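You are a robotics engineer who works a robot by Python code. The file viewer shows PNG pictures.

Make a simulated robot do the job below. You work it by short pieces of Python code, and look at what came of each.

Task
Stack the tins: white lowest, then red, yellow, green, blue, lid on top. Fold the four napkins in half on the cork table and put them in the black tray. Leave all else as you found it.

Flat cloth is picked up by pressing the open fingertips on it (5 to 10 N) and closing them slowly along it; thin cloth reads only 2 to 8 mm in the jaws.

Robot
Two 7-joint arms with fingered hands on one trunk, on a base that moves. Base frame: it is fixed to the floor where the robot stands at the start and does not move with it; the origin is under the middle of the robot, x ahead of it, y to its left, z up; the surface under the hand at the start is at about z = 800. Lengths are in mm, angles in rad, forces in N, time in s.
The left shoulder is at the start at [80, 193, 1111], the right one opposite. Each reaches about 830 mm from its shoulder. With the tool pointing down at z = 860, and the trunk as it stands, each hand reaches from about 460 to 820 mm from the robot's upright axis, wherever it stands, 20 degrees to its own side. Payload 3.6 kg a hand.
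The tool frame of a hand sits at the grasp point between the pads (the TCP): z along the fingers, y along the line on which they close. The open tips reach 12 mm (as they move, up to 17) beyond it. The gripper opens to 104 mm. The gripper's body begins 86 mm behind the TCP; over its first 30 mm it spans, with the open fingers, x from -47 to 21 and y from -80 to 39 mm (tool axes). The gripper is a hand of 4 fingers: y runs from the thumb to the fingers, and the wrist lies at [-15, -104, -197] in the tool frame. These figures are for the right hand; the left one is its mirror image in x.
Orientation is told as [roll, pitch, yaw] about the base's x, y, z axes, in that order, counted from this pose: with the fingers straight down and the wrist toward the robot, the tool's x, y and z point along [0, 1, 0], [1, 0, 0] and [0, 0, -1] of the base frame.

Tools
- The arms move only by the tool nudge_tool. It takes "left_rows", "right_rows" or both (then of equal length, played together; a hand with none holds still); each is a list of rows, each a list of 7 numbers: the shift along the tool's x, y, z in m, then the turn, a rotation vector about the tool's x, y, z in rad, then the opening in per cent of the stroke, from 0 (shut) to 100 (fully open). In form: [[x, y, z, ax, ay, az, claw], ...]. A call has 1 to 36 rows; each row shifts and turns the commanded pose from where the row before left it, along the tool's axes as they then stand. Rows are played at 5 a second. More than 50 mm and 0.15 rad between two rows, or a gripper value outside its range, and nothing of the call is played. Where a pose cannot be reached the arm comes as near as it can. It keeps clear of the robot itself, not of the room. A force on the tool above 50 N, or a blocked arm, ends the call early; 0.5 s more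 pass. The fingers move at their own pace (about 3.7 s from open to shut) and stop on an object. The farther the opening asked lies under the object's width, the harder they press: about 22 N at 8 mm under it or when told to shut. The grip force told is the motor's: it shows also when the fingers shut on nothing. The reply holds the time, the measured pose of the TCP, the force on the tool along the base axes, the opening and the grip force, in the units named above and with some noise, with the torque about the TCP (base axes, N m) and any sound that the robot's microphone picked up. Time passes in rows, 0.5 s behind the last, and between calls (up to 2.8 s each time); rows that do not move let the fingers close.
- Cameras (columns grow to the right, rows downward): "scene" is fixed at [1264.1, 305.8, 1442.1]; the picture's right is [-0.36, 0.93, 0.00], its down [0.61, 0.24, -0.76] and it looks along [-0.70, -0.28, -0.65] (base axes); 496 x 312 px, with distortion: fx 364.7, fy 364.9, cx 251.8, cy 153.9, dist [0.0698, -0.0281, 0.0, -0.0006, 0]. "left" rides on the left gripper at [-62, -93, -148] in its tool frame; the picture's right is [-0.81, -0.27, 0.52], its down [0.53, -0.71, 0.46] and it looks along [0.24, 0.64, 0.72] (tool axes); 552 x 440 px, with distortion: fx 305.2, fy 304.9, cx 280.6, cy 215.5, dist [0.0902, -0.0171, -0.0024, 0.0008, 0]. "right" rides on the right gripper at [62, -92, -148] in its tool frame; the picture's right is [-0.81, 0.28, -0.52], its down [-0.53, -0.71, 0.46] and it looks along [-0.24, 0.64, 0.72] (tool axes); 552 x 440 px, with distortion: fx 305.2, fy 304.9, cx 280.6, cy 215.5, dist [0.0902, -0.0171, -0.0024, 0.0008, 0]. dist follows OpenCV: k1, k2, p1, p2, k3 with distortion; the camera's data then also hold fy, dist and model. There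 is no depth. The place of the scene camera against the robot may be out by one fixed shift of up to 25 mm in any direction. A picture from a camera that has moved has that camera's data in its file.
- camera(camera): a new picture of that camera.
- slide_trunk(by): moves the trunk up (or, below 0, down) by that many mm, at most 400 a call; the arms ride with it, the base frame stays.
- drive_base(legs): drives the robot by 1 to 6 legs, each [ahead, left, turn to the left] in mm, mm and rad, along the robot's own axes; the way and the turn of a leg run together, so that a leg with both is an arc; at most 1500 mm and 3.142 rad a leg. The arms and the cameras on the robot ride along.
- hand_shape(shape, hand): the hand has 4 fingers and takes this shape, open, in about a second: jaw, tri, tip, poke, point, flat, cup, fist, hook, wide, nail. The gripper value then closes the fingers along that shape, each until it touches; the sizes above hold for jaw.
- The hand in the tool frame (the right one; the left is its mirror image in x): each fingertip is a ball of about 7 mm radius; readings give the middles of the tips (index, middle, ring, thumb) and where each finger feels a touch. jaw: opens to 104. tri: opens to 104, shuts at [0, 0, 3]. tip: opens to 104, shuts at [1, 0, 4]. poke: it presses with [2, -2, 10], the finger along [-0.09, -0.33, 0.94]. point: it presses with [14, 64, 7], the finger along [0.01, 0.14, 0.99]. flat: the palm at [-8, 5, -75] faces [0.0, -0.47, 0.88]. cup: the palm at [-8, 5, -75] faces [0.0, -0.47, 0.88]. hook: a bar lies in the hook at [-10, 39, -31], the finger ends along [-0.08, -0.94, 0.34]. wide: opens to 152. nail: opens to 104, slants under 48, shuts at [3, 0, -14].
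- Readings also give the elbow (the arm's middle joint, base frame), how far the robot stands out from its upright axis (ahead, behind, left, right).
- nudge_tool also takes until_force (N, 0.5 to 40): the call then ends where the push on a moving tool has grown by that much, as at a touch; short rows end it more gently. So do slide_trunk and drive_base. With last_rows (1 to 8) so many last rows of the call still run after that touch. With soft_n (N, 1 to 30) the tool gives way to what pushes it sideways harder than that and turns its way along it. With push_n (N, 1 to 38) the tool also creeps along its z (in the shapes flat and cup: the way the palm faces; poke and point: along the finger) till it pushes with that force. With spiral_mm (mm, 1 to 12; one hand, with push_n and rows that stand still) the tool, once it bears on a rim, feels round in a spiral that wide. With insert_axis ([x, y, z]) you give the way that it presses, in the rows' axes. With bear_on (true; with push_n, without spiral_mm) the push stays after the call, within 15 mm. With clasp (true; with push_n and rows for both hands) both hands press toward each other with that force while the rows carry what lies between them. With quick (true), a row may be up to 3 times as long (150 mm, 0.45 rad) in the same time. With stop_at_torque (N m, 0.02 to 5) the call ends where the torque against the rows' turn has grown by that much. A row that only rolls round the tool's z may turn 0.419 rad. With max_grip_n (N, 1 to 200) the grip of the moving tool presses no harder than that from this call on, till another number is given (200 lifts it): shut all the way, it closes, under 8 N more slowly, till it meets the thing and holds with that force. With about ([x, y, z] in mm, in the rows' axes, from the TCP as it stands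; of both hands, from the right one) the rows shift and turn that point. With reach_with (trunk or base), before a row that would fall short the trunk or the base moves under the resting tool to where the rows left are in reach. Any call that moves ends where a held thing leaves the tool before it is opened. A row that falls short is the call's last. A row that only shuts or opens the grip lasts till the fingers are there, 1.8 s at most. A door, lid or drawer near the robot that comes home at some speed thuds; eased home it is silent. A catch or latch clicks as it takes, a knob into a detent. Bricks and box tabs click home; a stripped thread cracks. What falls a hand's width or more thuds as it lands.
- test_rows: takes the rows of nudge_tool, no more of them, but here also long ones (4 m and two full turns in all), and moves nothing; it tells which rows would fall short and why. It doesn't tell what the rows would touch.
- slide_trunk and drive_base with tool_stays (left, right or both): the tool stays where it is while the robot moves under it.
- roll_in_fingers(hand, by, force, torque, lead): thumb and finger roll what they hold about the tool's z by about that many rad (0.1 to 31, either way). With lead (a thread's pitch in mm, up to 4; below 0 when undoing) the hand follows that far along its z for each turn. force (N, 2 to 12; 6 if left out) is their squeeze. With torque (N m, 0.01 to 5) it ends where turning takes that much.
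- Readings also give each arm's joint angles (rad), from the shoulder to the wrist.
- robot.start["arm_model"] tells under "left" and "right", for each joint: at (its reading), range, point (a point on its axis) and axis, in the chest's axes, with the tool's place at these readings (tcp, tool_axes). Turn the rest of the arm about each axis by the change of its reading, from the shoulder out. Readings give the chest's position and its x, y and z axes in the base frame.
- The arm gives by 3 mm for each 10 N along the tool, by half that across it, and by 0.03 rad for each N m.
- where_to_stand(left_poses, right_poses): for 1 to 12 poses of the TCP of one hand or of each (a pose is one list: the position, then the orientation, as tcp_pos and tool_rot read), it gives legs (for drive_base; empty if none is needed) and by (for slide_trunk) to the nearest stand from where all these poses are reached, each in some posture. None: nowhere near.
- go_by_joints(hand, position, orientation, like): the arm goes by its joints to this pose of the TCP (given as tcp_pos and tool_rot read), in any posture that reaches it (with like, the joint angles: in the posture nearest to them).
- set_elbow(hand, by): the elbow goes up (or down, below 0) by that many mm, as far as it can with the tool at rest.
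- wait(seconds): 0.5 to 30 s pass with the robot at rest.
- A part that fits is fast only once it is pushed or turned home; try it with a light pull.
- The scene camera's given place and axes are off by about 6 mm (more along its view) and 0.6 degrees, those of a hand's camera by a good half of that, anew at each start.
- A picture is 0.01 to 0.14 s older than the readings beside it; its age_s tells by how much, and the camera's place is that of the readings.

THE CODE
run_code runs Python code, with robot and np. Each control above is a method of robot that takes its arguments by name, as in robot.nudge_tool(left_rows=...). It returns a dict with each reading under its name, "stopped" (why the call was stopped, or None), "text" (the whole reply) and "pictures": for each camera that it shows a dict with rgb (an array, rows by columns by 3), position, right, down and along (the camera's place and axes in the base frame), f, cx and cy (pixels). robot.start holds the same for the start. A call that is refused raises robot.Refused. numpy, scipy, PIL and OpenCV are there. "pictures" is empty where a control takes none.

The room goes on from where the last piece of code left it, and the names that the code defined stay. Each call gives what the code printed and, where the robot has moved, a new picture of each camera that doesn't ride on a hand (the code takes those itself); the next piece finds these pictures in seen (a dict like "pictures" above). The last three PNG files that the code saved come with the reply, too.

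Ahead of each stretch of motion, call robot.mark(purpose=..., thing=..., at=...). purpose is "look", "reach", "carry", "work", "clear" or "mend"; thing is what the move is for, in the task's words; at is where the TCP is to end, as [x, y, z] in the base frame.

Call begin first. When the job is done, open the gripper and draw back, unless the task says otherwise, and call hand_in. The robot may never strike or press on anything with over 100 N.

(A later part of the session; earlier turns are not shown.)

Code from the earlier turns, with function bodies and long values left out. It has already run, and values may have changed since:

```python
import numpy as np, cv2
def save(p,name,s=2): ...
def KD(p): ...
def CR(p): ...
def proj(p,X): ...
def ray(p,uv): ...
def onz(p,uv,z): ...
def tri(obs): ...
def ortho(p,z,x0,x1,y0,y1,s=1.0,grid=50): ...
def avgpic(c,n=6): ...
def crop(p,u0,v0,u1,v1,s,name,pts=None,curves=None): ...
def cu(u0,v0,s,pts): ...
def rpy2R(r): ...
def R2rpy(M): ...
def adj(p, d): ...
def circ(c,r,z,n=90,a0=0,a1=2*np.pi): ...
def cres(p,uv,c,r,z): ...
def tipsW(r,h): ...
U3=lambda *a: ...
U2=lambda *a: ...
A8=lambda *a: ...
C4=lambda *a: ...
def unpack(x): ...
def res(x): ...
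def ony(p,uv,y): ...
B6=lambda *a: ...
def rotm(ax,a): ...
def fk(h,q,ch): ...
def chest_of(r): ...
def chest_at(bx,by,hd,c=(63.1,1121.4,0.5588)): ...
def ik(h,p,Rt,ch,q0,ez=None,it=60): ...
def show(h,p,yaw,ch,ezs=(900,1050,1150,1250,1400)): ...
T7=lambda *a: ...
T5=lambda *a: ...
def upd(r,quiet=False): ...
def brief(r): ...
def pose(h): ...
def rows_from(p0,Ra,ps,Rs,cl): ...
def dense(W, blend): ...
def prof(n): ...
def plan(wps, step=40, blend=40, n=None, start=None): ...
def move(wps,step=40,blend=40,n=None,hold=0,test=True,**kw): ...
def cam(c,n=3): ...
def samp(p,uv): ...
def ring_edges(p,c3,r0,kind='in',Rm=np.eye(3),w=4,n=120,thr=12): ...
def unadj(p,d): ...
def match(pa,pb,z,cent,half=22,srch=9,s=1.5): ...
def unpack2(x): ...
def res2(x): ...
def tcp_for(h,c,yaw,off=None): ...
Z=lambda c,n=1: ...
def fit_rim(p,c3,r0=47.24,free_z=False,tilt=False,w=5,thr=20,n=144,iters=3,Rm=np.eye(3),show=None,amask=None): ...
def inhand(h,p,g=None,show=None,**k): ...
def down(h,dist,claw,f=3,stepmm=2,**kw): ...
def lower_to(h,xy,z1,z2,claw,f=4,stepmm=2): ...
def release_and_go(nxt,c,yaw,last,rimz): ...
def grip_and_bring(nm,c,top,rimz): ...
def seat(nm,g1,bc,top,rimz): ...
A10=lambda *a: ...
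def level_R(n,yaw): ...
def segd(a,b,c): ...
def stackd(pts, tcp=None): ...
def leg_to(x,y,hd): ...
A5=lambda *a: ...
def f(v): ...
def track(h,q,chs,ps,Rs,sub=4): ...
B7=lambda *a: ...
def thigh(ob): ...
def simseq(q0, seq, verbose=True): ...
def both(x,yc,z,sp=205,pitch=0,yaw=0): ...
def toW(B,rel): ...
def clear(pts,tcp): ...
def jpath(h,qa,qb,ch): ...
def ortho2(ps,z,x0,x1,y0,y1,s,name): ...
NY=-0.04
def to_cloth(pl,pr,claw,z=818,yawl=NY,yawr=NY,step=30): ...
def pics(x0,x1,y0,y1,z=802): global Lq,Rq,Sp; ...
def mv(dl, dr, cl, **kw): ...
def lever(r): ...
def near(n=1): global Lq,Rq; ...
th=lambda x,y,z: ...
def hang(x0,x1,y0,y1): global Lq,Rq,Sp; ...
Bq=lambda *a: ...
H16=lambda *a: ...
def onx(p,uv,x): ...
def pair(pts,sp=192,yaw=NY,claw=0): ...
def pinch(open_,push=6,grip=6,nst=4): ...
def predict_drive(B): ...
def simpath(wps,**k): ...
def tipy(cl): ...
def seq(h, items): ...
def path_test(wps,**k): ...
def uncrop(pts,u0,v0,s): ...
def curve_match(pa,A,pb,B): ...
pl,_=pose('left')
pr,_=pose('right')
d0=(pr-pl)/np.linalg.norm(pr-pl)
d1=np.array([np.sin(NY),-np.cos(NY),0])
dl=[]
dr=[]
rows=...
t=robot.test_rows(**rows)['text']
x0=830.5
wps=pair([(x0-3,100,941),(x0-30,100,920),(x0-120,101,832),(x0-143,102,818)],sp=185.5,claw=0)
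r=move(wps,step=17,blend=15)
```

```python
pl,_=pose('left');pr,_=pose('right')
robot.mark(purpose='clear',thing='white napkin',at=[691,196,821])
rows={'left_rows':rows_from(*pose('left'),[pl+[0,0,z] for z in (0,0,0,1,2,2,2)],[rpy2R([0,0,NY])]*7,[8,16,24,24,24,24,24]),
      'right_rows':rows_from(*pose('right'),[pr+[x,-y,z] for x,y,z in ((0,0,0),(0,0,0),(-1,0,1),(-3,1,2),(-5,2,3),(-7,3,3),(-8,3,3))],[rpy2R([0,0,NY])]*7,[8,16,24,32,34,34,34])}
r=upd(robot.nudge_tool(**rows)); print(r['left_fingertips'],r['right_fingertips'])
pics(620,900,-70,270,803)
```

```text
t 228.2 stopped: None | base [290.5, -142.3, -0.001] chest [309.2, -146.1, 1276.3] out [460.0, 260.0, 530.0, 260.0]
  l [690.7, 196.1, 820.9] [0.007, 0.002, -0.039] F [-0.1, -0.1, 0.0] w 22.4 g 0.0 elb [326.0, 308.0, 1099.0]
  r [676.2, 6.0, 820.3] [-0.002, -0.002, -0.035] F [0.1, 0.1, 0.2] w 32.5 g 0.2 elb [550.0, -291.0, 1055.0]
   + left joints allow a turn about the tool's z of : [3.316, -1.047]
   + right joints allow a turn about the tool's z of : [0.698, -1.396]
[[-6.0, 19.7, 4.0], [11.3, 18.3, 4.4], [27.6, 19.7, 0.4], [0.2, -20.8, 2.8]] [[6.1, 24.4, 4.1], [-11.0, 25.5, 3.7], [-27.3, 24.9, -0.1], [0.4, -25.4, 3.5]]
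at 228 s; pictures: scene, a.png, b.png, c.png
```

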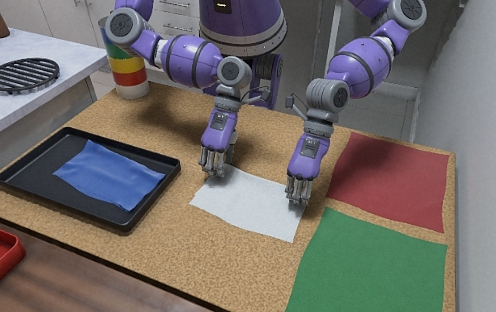

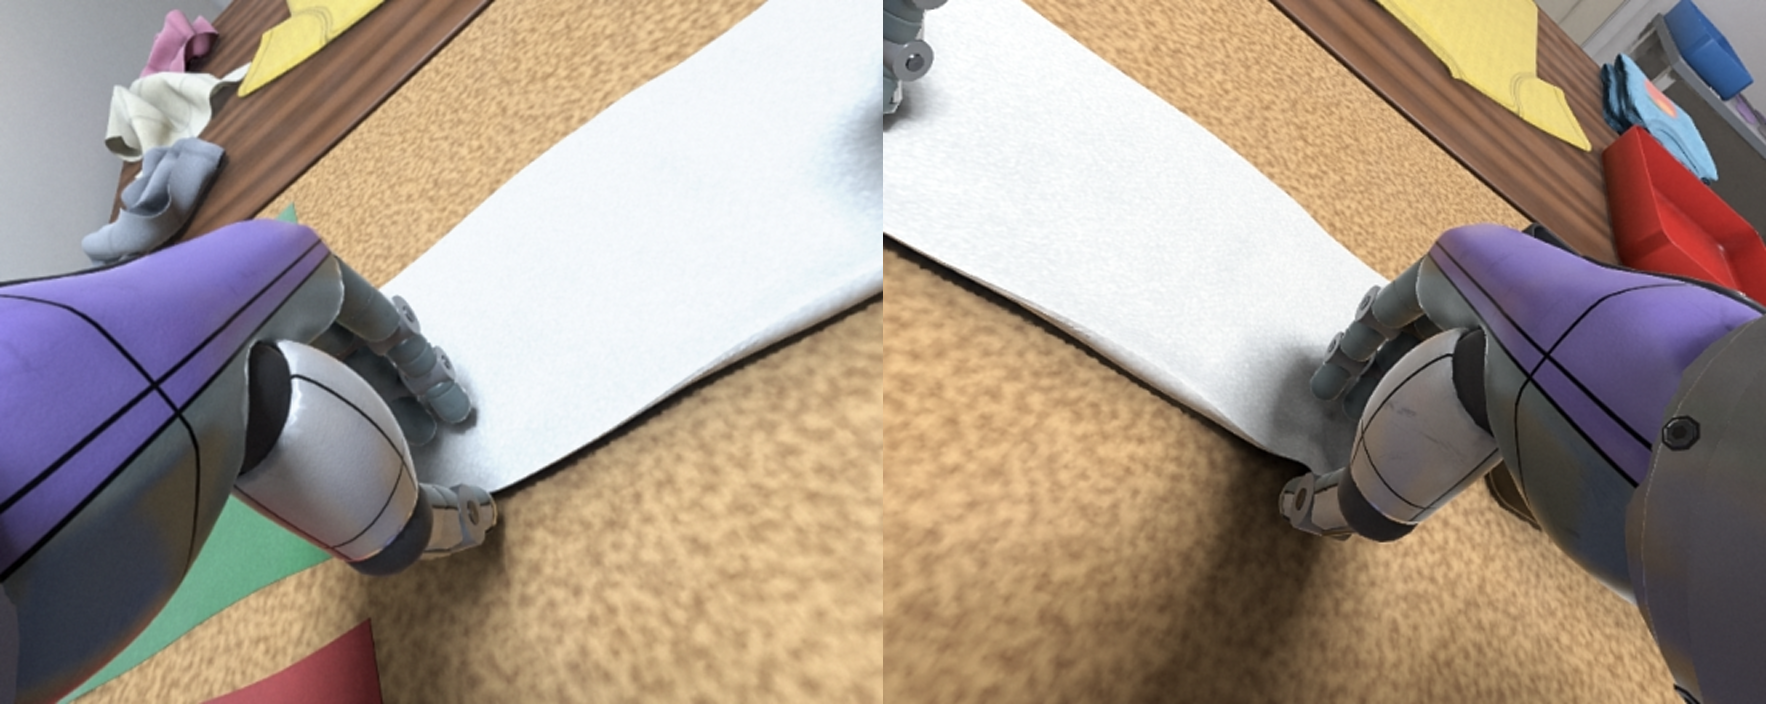

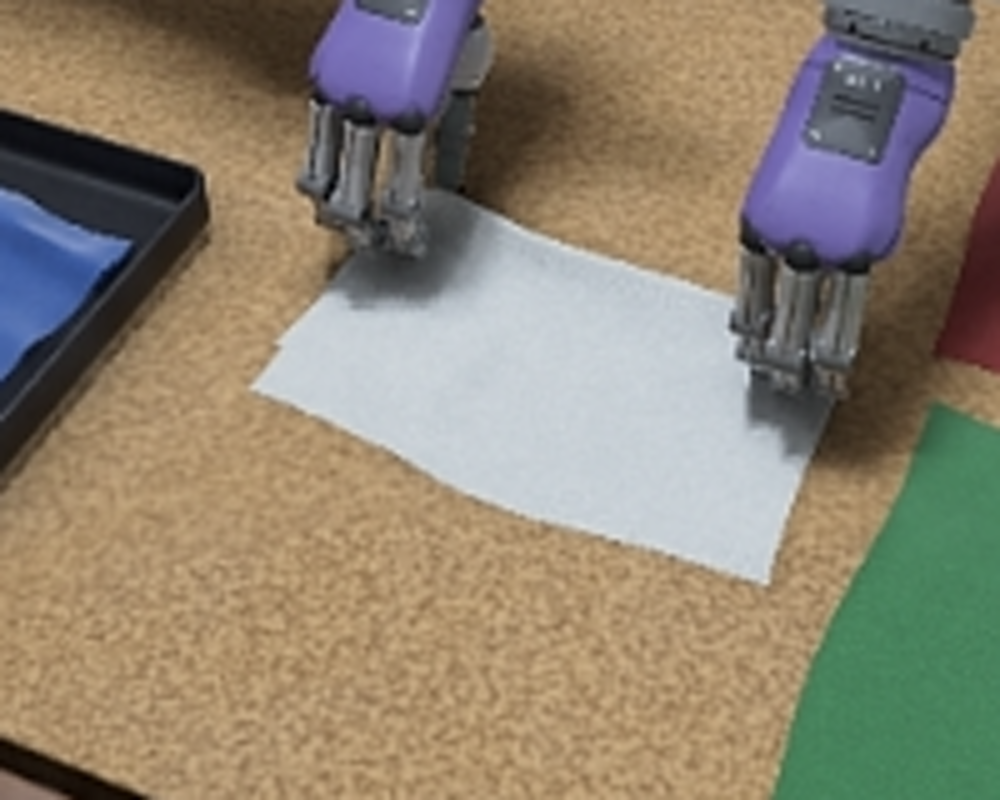

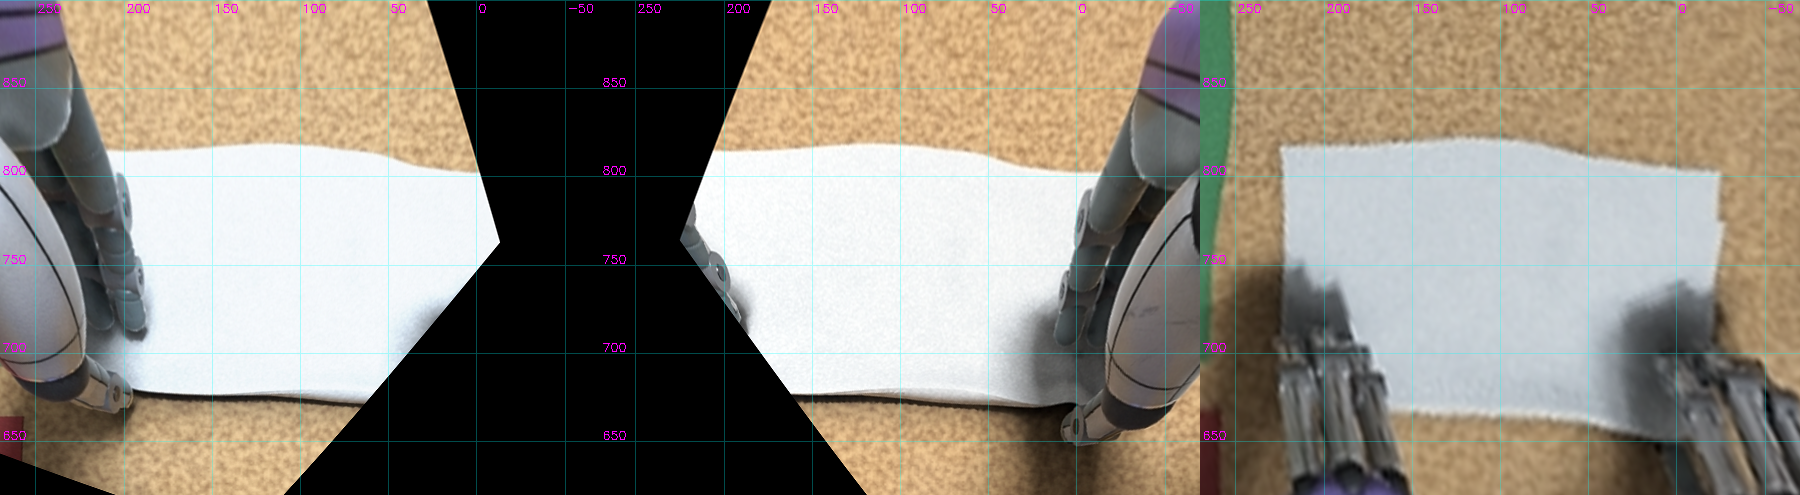

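```python
robot.mark(purpose='reach',thing='white napkin',at=[688,196,813])
r=mv([((688,195.5,818.5),[0,-0.015,NY]),((687.5,195.5,815),[0,-0.03,NY])],[((676.5,6.5,818),[0,-0.015,NY]),((676.5,6.5,815),[0,-0.03,NY])],[24,24]) if False else None
rows={'left_rows':rows_from(*pose('left'),[np.array(a) for a in [(688,195.5,818.5),(687.5,195.5,815.),(687.5,195.5,815.),(687.5,195.5,815.)]],[rpy2R([0,a,NY]) for a in (-0.015,-0.03,-0.03,-0.03)],[24]*4),
      'right_rows':rows_from(*pose('right'),[np.array(a) for a in [(676.5,6.5,818.),(676.5,6.5,815.),(676.5,6.5,815.),(676.5,6.5,815.)]],[rpy2R([0,a,NY]) for a in (-0.015,-0.03,-0.03,-0.03)],[34]*4)}
r=upd(robot.nudge_tool(**rows,push_n=5)); print(lever(r),r['left_fingertips'],r['right_fingertips'])
near(2)
```

```text
t 229.7 stopped: None | base [290.5, -142.3, -0.001] chest [308.4, -146.5, 1276.4] out [450.0, 260.0, 530.0, 260.0]
  l [688.1, 195.2, 812.7] [-0.003, -0.026, -0.04] F [-1.2, 0.7, 6.4] w 24.1 g 0.0 elb [319.0, 305.0, 1095.0]
  r [676.2, 7.0, 812.6] [0.002, -0.023, -0.04] F [0.6, -1.1, 6.7] w 35.0 g 0.0 elb [546.0, -289.0, 1052.0]
   + left_mean force : [-1.09, 0.66, 7.03]
   + left_touch : [None, None, None, [-2.4, -23.5, 12.5]]
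   + right_mean force : [0.0, -0.32, 6.51]
   + right_touch : [None, None, None, [4.1, -29.7, 11.4]]
   + left joints allow a turn about the tool's z of : [0.349, -1.047]
   + right joints allow a turn about the tool's z of : [0.698, -1.396]
{'left': (np.float64(6.4), 21), 'right': (np.float64(6.7), 31)} [[-6.0, 19.7, 4.0], [11.3, 18.3, 4.4], [27.6, 19.7, 0.4], [0.2, -20.8, 2.8]] [[6.4, 25.4, 3.6], [-11.0, 25.5, 3.7], [-27.3, 24.9, -0.1], [0.4, -25.4, 3.5]]
at 230 s; pictures: scene, a.png
```

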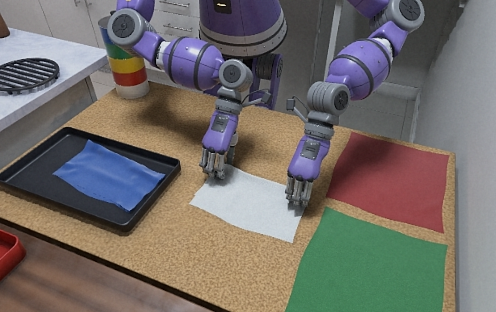

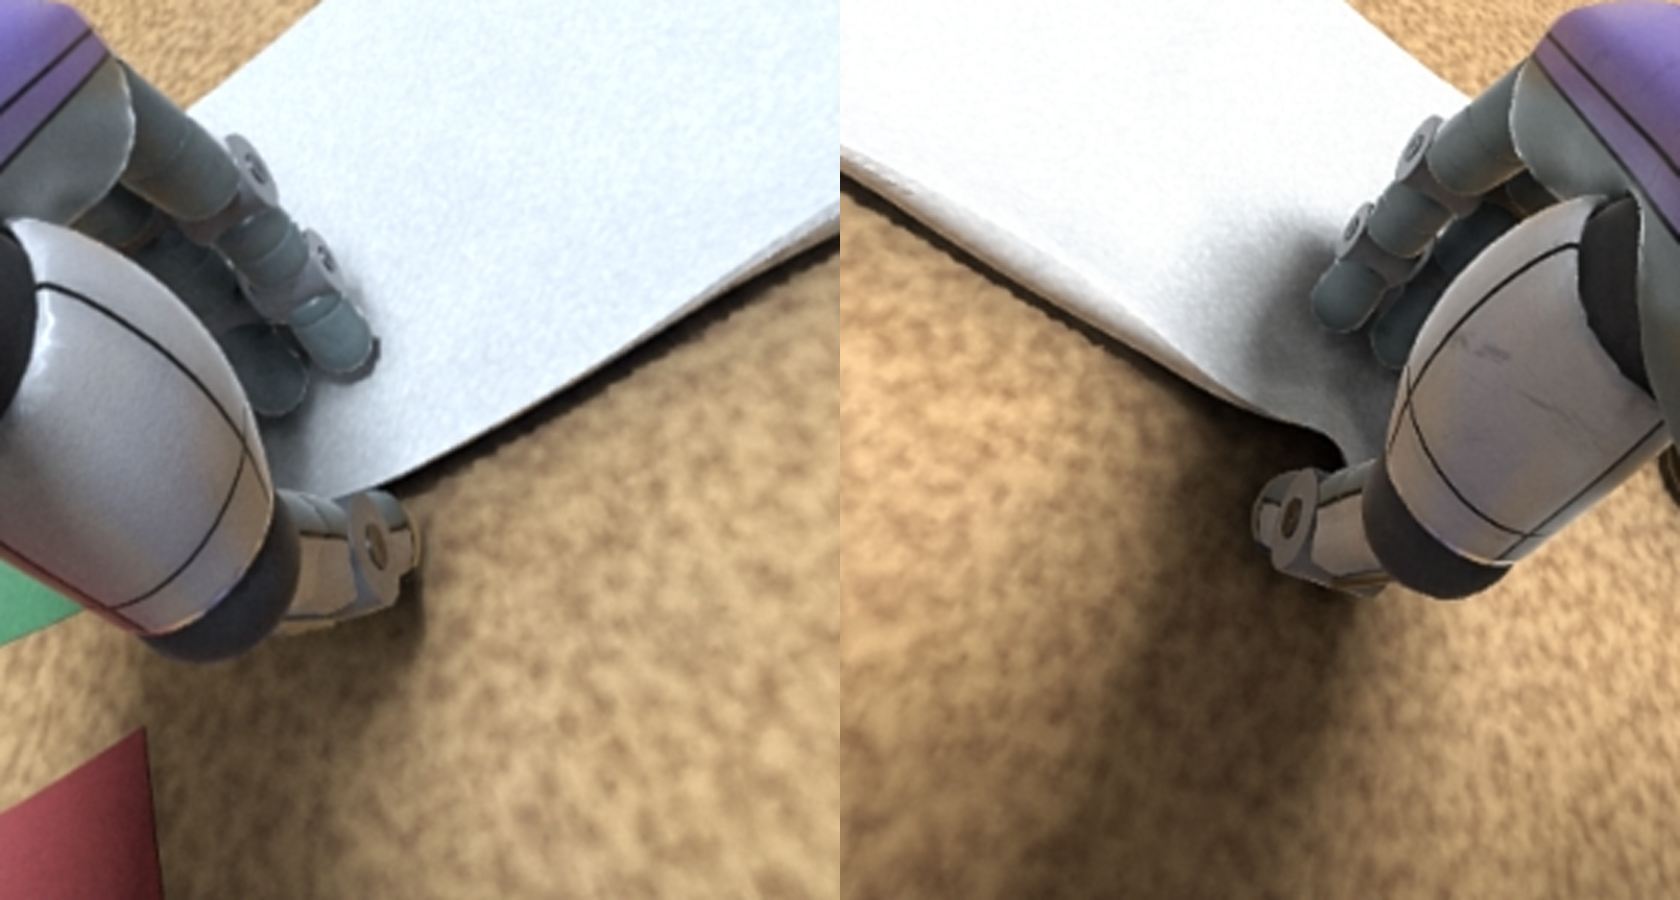

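```python
robot.mark(purpose='reach',thing='white napkin',at=[688,196,813])
r=upd(robot.nudge_tool(left_rows=[[0,0,0,0.014,0,0,24]]+Z(0,9),right_rows=[[0,0,0,0.016,0,0,34]]+Z(0,9),push_n=5,max_grip_n=6)); print(lever(r),r['left_fingertips'],r['right_fingertips'])
pics(620,900,-70,270,803); near(2)
```

```text
t 233.5 stopped: None | base [290.4, -142.4, -0.001] chest [308.7, -146.6, 1276.4] out [440.0, 260.0, 530.0, 260.0]
  l [688.5, 195.1, 813.4] [-0.002, -0.019, -0.044] F [0.4, -0.1, 5.6] w 0.0 g 5.9 elb [321.0, 306.0, 1095.0]
  r [676.6, 7.0, 813.1] [0.0, -0.017, -0.038] F [0.2, 0.3, 4.2] w 0.0 g 5.8 elb [546.0, -289.0, 1052.0]
   + left_mean force : [0.3, -0.2, 5.12]
   + left_touch : [None, None, None, [-2.0, -15.1, 13.0]]
   + right_mean force : [0.24, -0.12, 4.93]
   + right_touch : [None, None, None, [1.5, -14.9, 12.9]]
   + left joints allow a turn about the tool's z of : [0.349, -1.047]
   + right joints allow a turn about the tool's z of : [0.698, -1.396]
{'left': (np.float64(5.6), 4), 'right': (np.float64(4.2), 10)} [[-6.9, 2.1, 3.8], [11.1, 3.0, 5.4], [26.9, 0.2, 1.7], [0.0, -9.4, 4.7]] [[5.8, 1.6, 4.5], [-11.2, 3.2, 4.2], [-28.1, 0.2, -0.6], [-1.1, -10.4, 3.8]]
at 234 s; pictures: scene, b.png, c.png, a.png
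```

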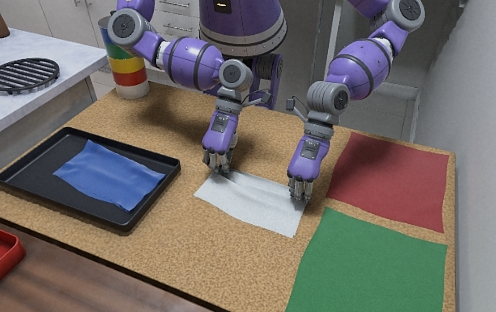

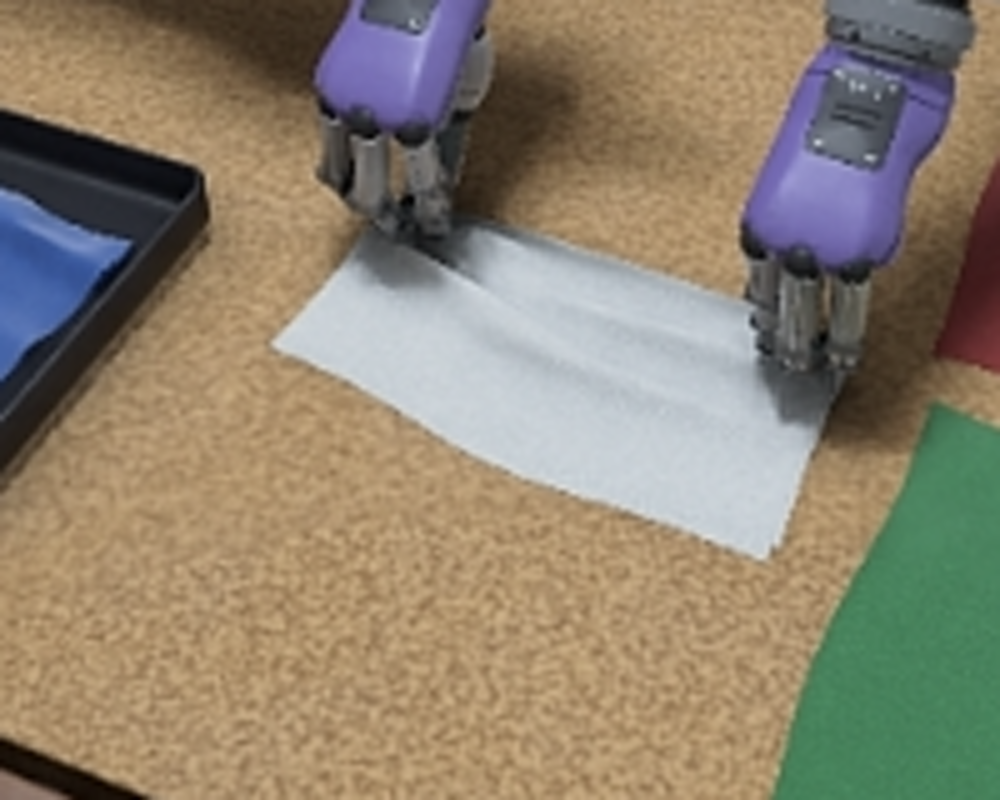

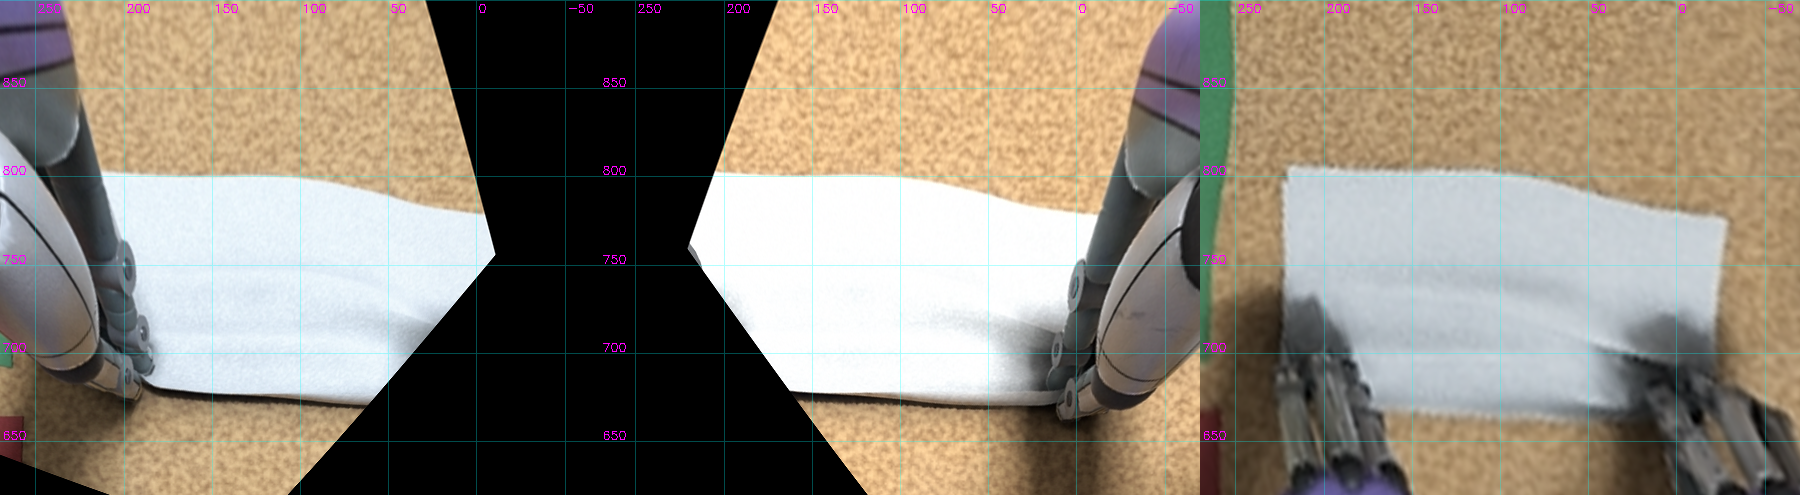

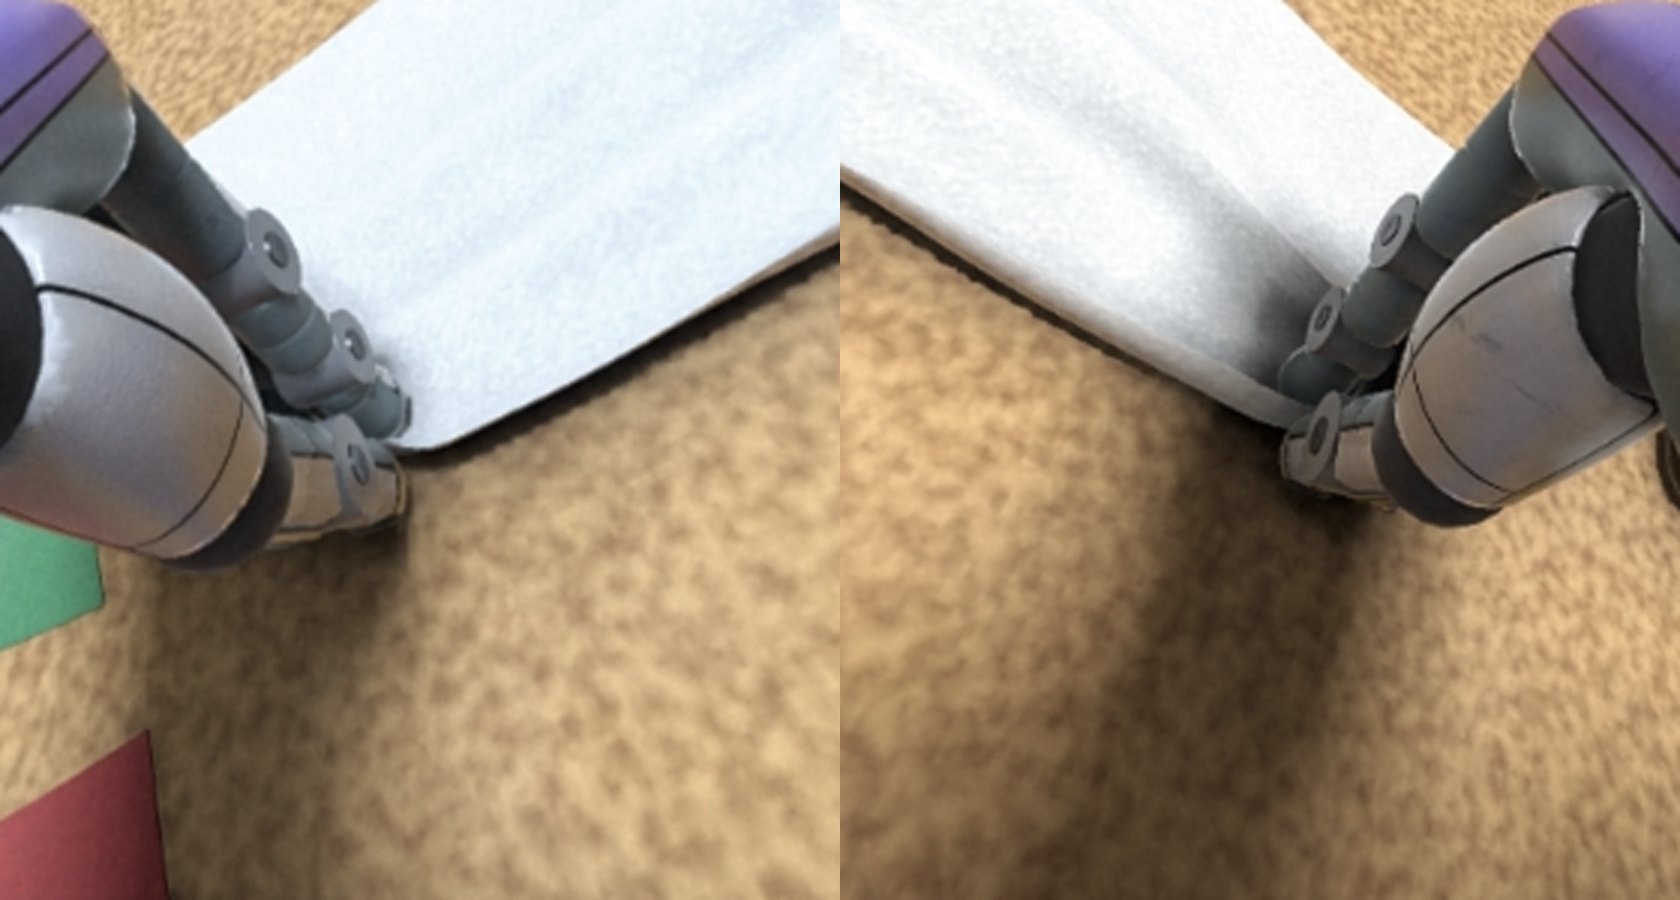

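```python
r=upd(robot.nudge_tool(left_rows=Z(0,2),right_rows=Z(0,2),push_n=4,max_grip_n=14),True); print(lever(r),r['left_fingertips'],r['right_fingertips'])
wps=pair([(684,101,828,-0.01),(730,100,890),(800,95,950),(825,85,978)],sp=187,yaw=-0.05,claw=0)
simpath(wps,step=22,blend=25)
robot.mark(purpose='carry',thing='white napkin',at=[830,178,978])
r=move(wps,step=22,blend=25); print(r['left_fingertips'],r['right_fingertips'])
hang(660,1000,-80,280)
```

```text
{'left': (np.float64(3.2), -8), 'right': (np.float64(3.3), -1)} [[-2.3, 4.3, 4.0], [12.0, 2.8, 4.2], [26.9, 0.2, 1.7], [2.0, -9.0, 3.9]] [[3.4, 1.3, 3.4], [-12.3, 2.1, 5.0], [-28.1, 0.2, -0.6], [-2.0, -9.9, 3.6]]
left end elbow [ 457.  283. 1111.] stack clearance 439 elbow ymax 316 err 0.0
right end elbow [ 611. -287. 1148.] stack clearance 44 elbow ymax -285 err 0.0
t 237.5 stopped: None | base [290.4, -142.3, -0.001] chest [309.2, -146.0, 1276.1] out [580.0, 260.0, 510.0, 260.0]
  l [829.6, 179.7, 975.7] [-0.002, 0.005, -0.051] F [-0.4, -1.2, -0.1] w 0.0 g 13.7 elb [457.0, 283.0, 1110.0]
  r [821.3, -9.5, 975.1] [-0.002, 0.007, -0.054] F [0.3, 1.2, 0.3] w 0.0 g 14.5 elb [623.0, -292.0, 1178.0]
   + left joints allow a turn about the tool's z of : [1.745, -1.047]
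   + right joints allow a turn about the tool's z of : [0.698, -1.92]
[[-2.3, 4.3, 4.0], [11.7, 2.0, 3.6], [26.9, 0.2, 1.7], [1.7, -8.1, 3.9]] [[7.4, 0.3, 3.4], [-12.6, 0.6, 3.6], [-28.1, 0.2, -0.6], [0.1, -10.9, 4.5]]
at 238 s; pictures: scene, a.png, b.png
```

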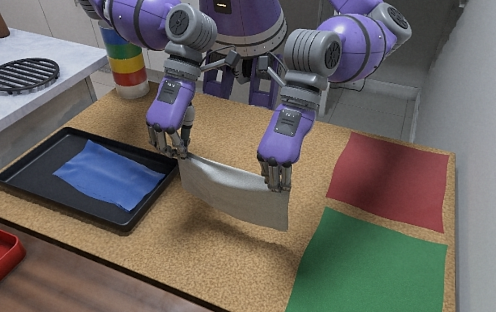

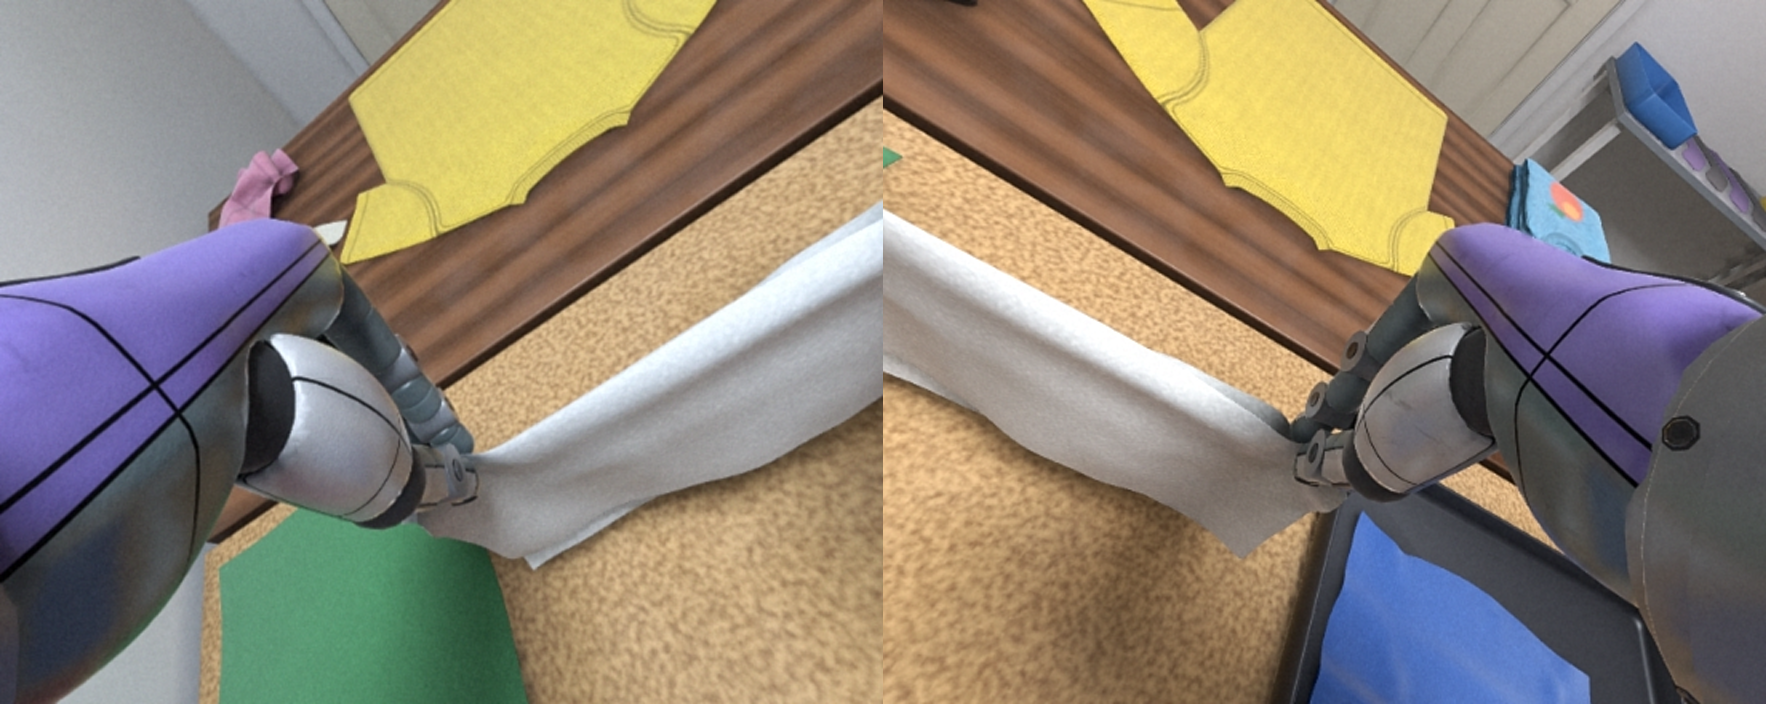

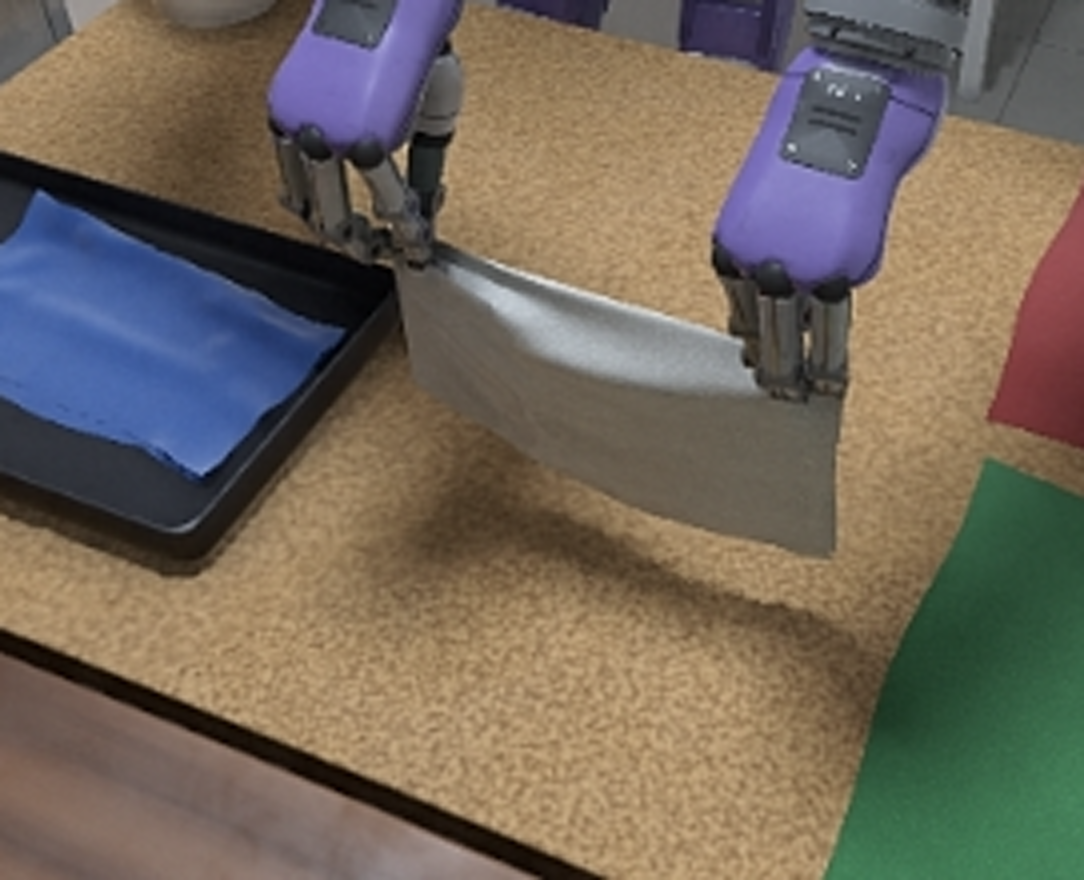

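```python
Sp=cam('scene',8)
ortho2([Sp],806,680,950,-480,-80,2.5,'a.png'); crop(Sp,80,0,190,110,8,'b.png')
def tray_path(xe,yc,ze,dz=0): return [(xe+140,yc-4,975),(xe+148,yc-4,938+dz),(xe+119,yc-3,918+dz),(xe+27,yc-1,ze+14),(xe,yc,ze)]
wps=pair([(850,-40,978)]+tray_path(757,-272,829,2),sp=185.5,yaw=-0.025,claw=0)
rows,tr=plan(wps,step=24,blend=18); print(len(rows['left_rows'])); print(robot.test_rows(**rows)['text']); simpath(wps,step=24,blend=18)
```

```text
26
every row is in reach
left fingertips at the last pose, as now bent (base frame): [[765.0, -181.0, 824.0], [763.0, -167.0, 824.0], [761.0, -152.0, 827.0], [753.0, -177.0, 824.0]]
right fingertips at the last pose, as now bent (base frame): [[755.0, -358.0, 826.0], [755.0, -377.0, 825.0], [754.0, -393.0, 829.0], [744.0, -365.0, 825.0]]
left end elbow [ 494.   78. 1006.] stack clearance 231 elbow ymax 279 err 0.0
right end elbow [ 479. -581. 1141.] stack clearance 40 elbow ymax -301 err 0.0
at 238 s; pictures: scene, a.png, b.png
```

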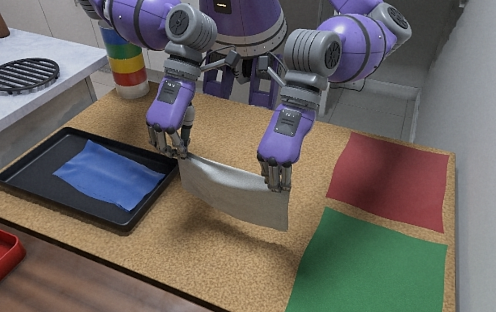

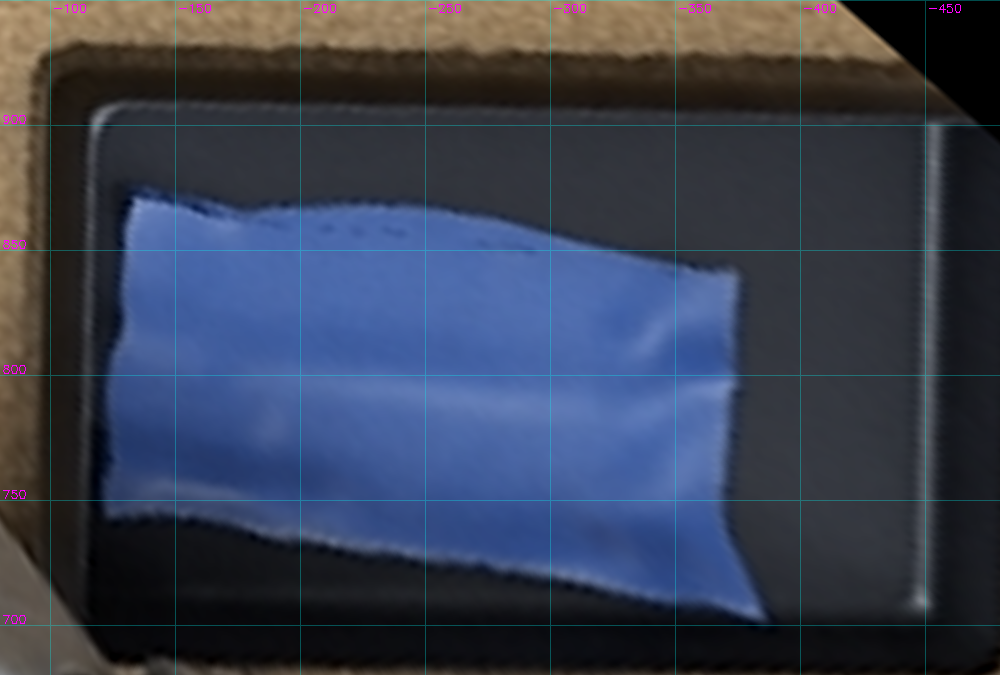

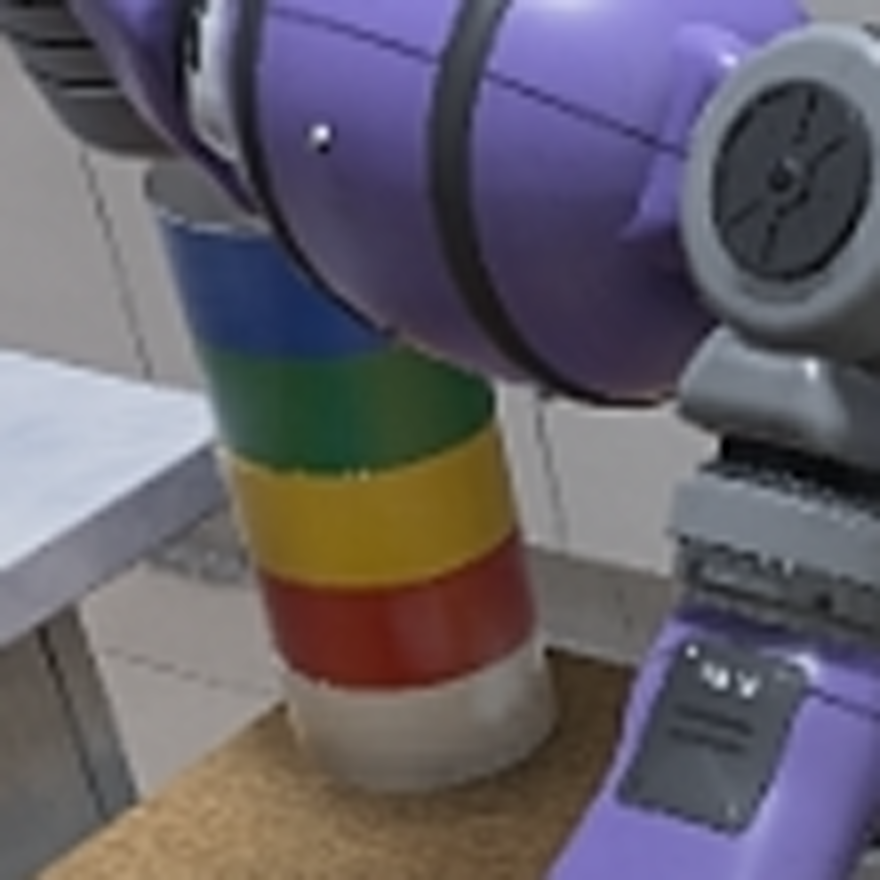

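```python
robot.mark(purpose='carry',thing='white napkin',at=[759,-179,829])
r=upd(robot.set_elbow(hand='right',by=60))
wps=pair([(850,-40,978)]+tray_path(757,-272,829,2),sp=185.5,yaw=-0.025,claw=0)
simpath(wps,step=24,blend=18)
w1=pair([(850,-40,978),(897,-276,975)],sp=185.5,yaw=-0.025,claw=0); simpath(w1,step=24,blend=18)
```

```text
t 238.9 stopped: None | base [290.5, -142.3, -0.001] chest [309.8, -146.2, 1275.4] out [580.0, 260.0, 510.0, 260.0]
  l [829.8, 179.4, 975.9] [-0.002, 0.005, -0.051] F [-0.2, -1.2, -0.1] w 0.0 g 13.8 elb [458.0, 283.0, 1109.0]
  r [821.1, -9.6, 974.7] [-0.002, 0.005, -0.054] F [0.1, 1.1, 0.3] w 0.0 g 14.6 elb [636.0, -289.0, 1236.0]
left end elbow [ 495.   78. 1005.] stack clearance 231 elbow ymax 279 err 0.0
right end elbow [ 513. -577. 1185.] stack clearance 62 elbow ymax -298 err 0.0
left end elbow [ 594.   31. 1103.] stack clearance 340 elbow ymax 279 err 0.0
right end elbow [ 566. -543. 1258.] stack clearance 152 elbow ymax -298 err 0.0
at 239 s; pictures: scene
```

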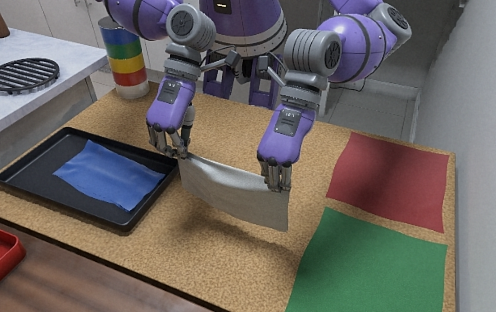

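```python
xe,yc,ze=760,-268,830
robot.mark(purpose='carry',thing='white napkin',at=[762,-175,830])
w1=pair([(850,-40,978),(888,-235,974),(893,yc-3,950)],sp=185.5,yaw=-0.035,claw=0)
r=move(w1,step=28,blend=30); assert r['stopped'] is None
hang(680,950,-480,-80)
print(r['left_fingertips'],r['right_fingertips'])
w2=pair([(xe+131,yc-3,932),(xe+110,yc-3,912),(xe+27,yc-1,ze+14),(xe,yc,ze)],sp=186,yaw=-0.035,claw=0)
simpath(w2,step=16,blend=15)
```

```text
t 242.4 stopped: None | base [290.5, -142.3, -0.001] chest [309.1, -146.2, 1276.6] out [650.0, 260.0, 260.0, 460.0]
  l [896.6, -178.8, 949.0] [0.0, 0.0, -0.031] F [0.0, 0.1, -0.1] w 0.0 g 13.9 elb [585.0, 33.0, 1090.0]
  r [889.9, -364.1, 950.4] [-0.002, 0.005, -0.037] F [0.1, 0.0, 0.2] w 0.0 g 14.6 elb [565.0, -540.0, 1237.0]
   + left joints allow a turn about the tool's z of : [1.396, -1.047]
   + right joints allow a turn about the tool's z of : [1.745, -0.524]
[[-2.3, 4.3, 4.0], [11.7, 2.0, 3.6], [26.9, 0.2, 1.7], [1.7, -8.1, 3.9]] [[7.4, 0.3, 3.4], [-12.6, 0.6, 3.6], [-28.1, 0.2, -0.6], [0.1, -10.9, 4.5]]
left end elbow [ 492.   79. 1006.] stack clearance 238 elbow ymax 79 err 0.0
right end elbow [ 510. -575. 1177.] stack clearance 60 elbow ymax -540 err 0.0
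at 243 s; pictures: scene, a.png, b.png
```

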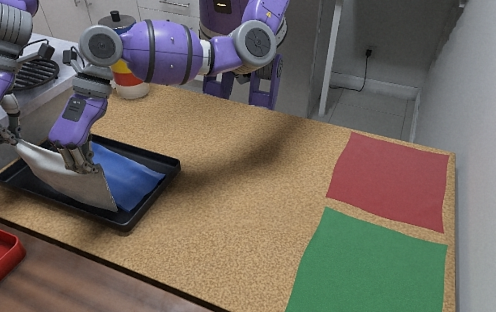

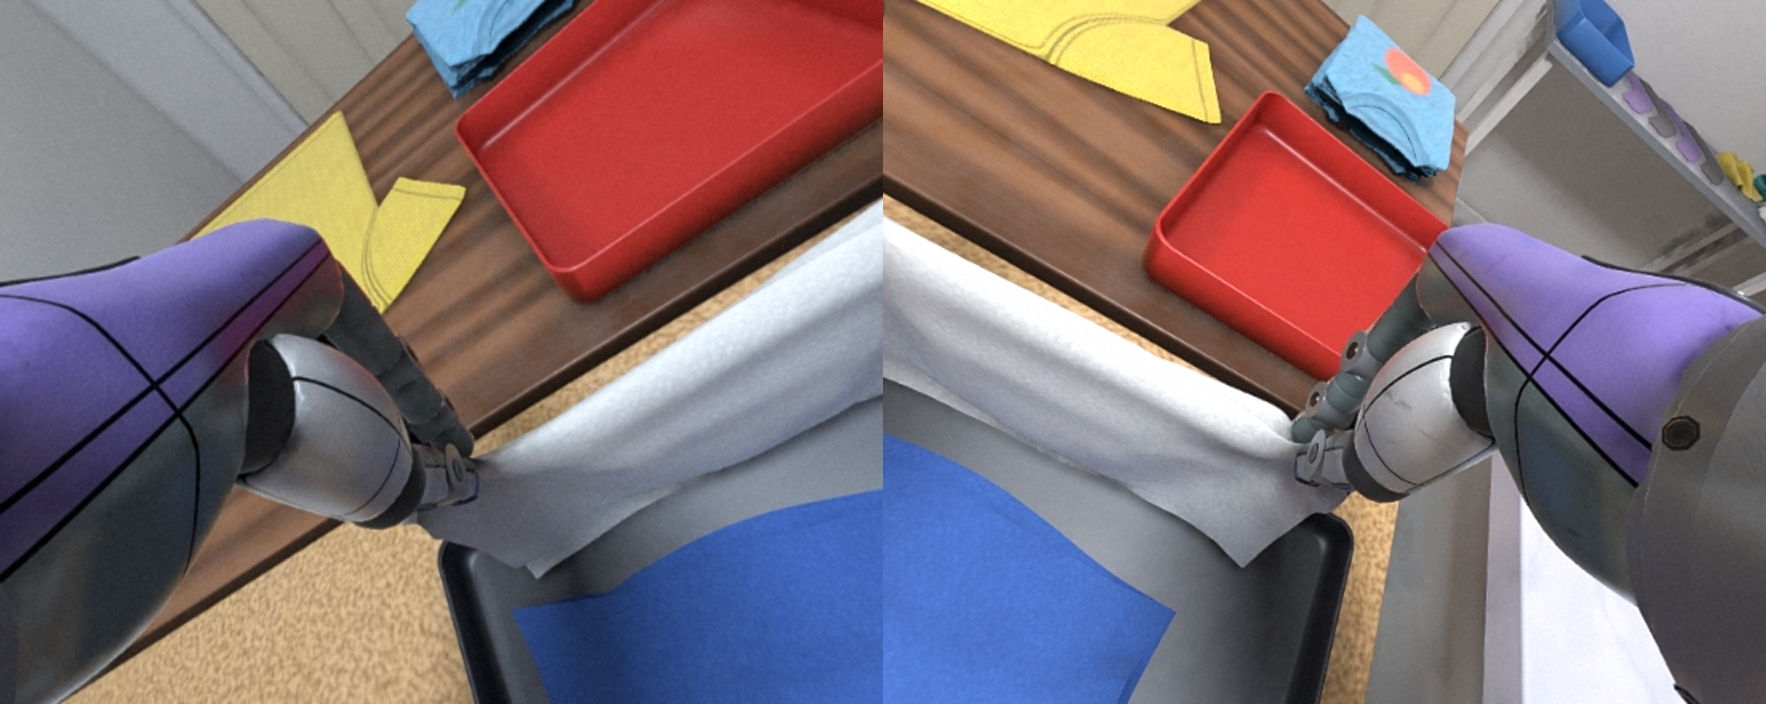

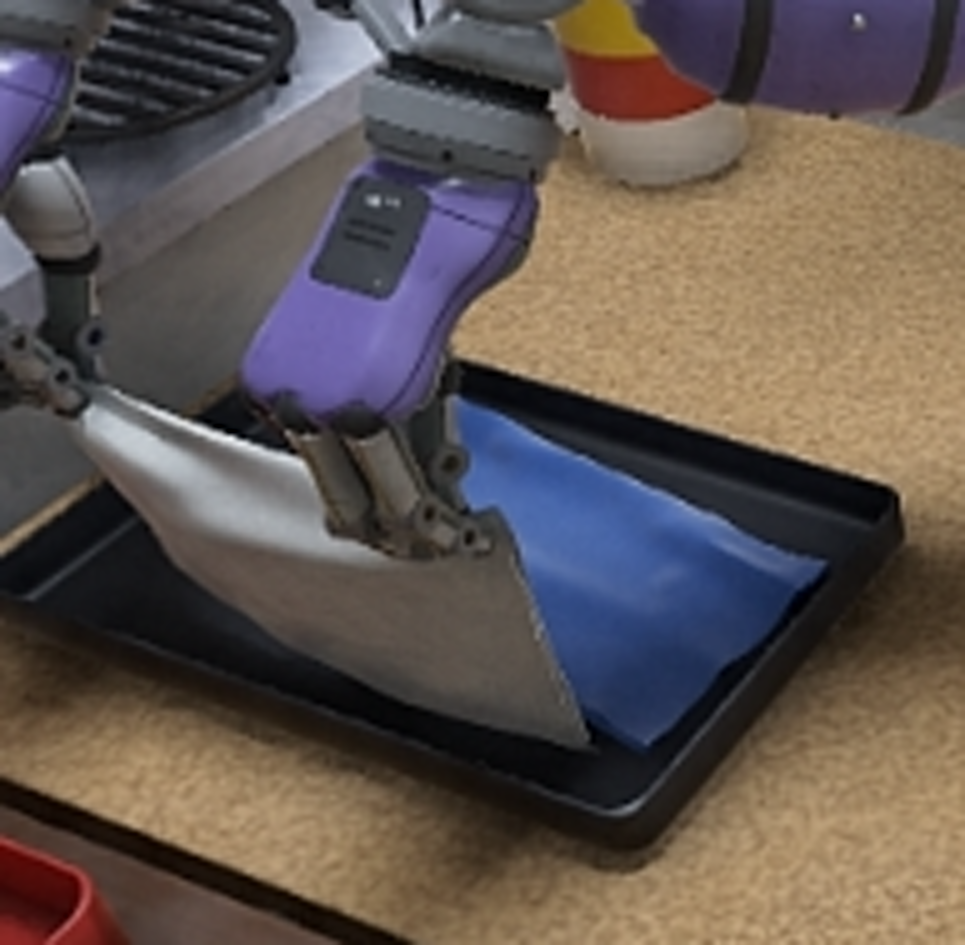

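```python
r=move(w2,step=16,blend=15)
pics(680,950,-480,-80,810)
```

```text
t 246.3 stopped: None | base [290.5, -142.3, -0.001] chest [309.5, -146.0, 1276.0] out [520.0, 260.0, 300.0, 500.0]
  l [763.7, -174.0, 829.2] [0.0, -0.002, -0.033] F [0.1, -0.8, 0.2] w 0.0 g 14.0 elb [494.0, 81.0, 1006.0]
  r [757.9, -360.5, 829.3] [0.002, -0.003, -0.037] F [0.2, 0.4, 1.1] w 0.0 g 14.0 elb [511.0, -575.0, 1177.0]
   + left joints allow a turn about the tool's z of : [2.443, -1.396]
   + right joints allow a turn about the tool's z of : [2.269, -0.873]
at 246 s; pictures: scene, a.png, b.png, c.png
```

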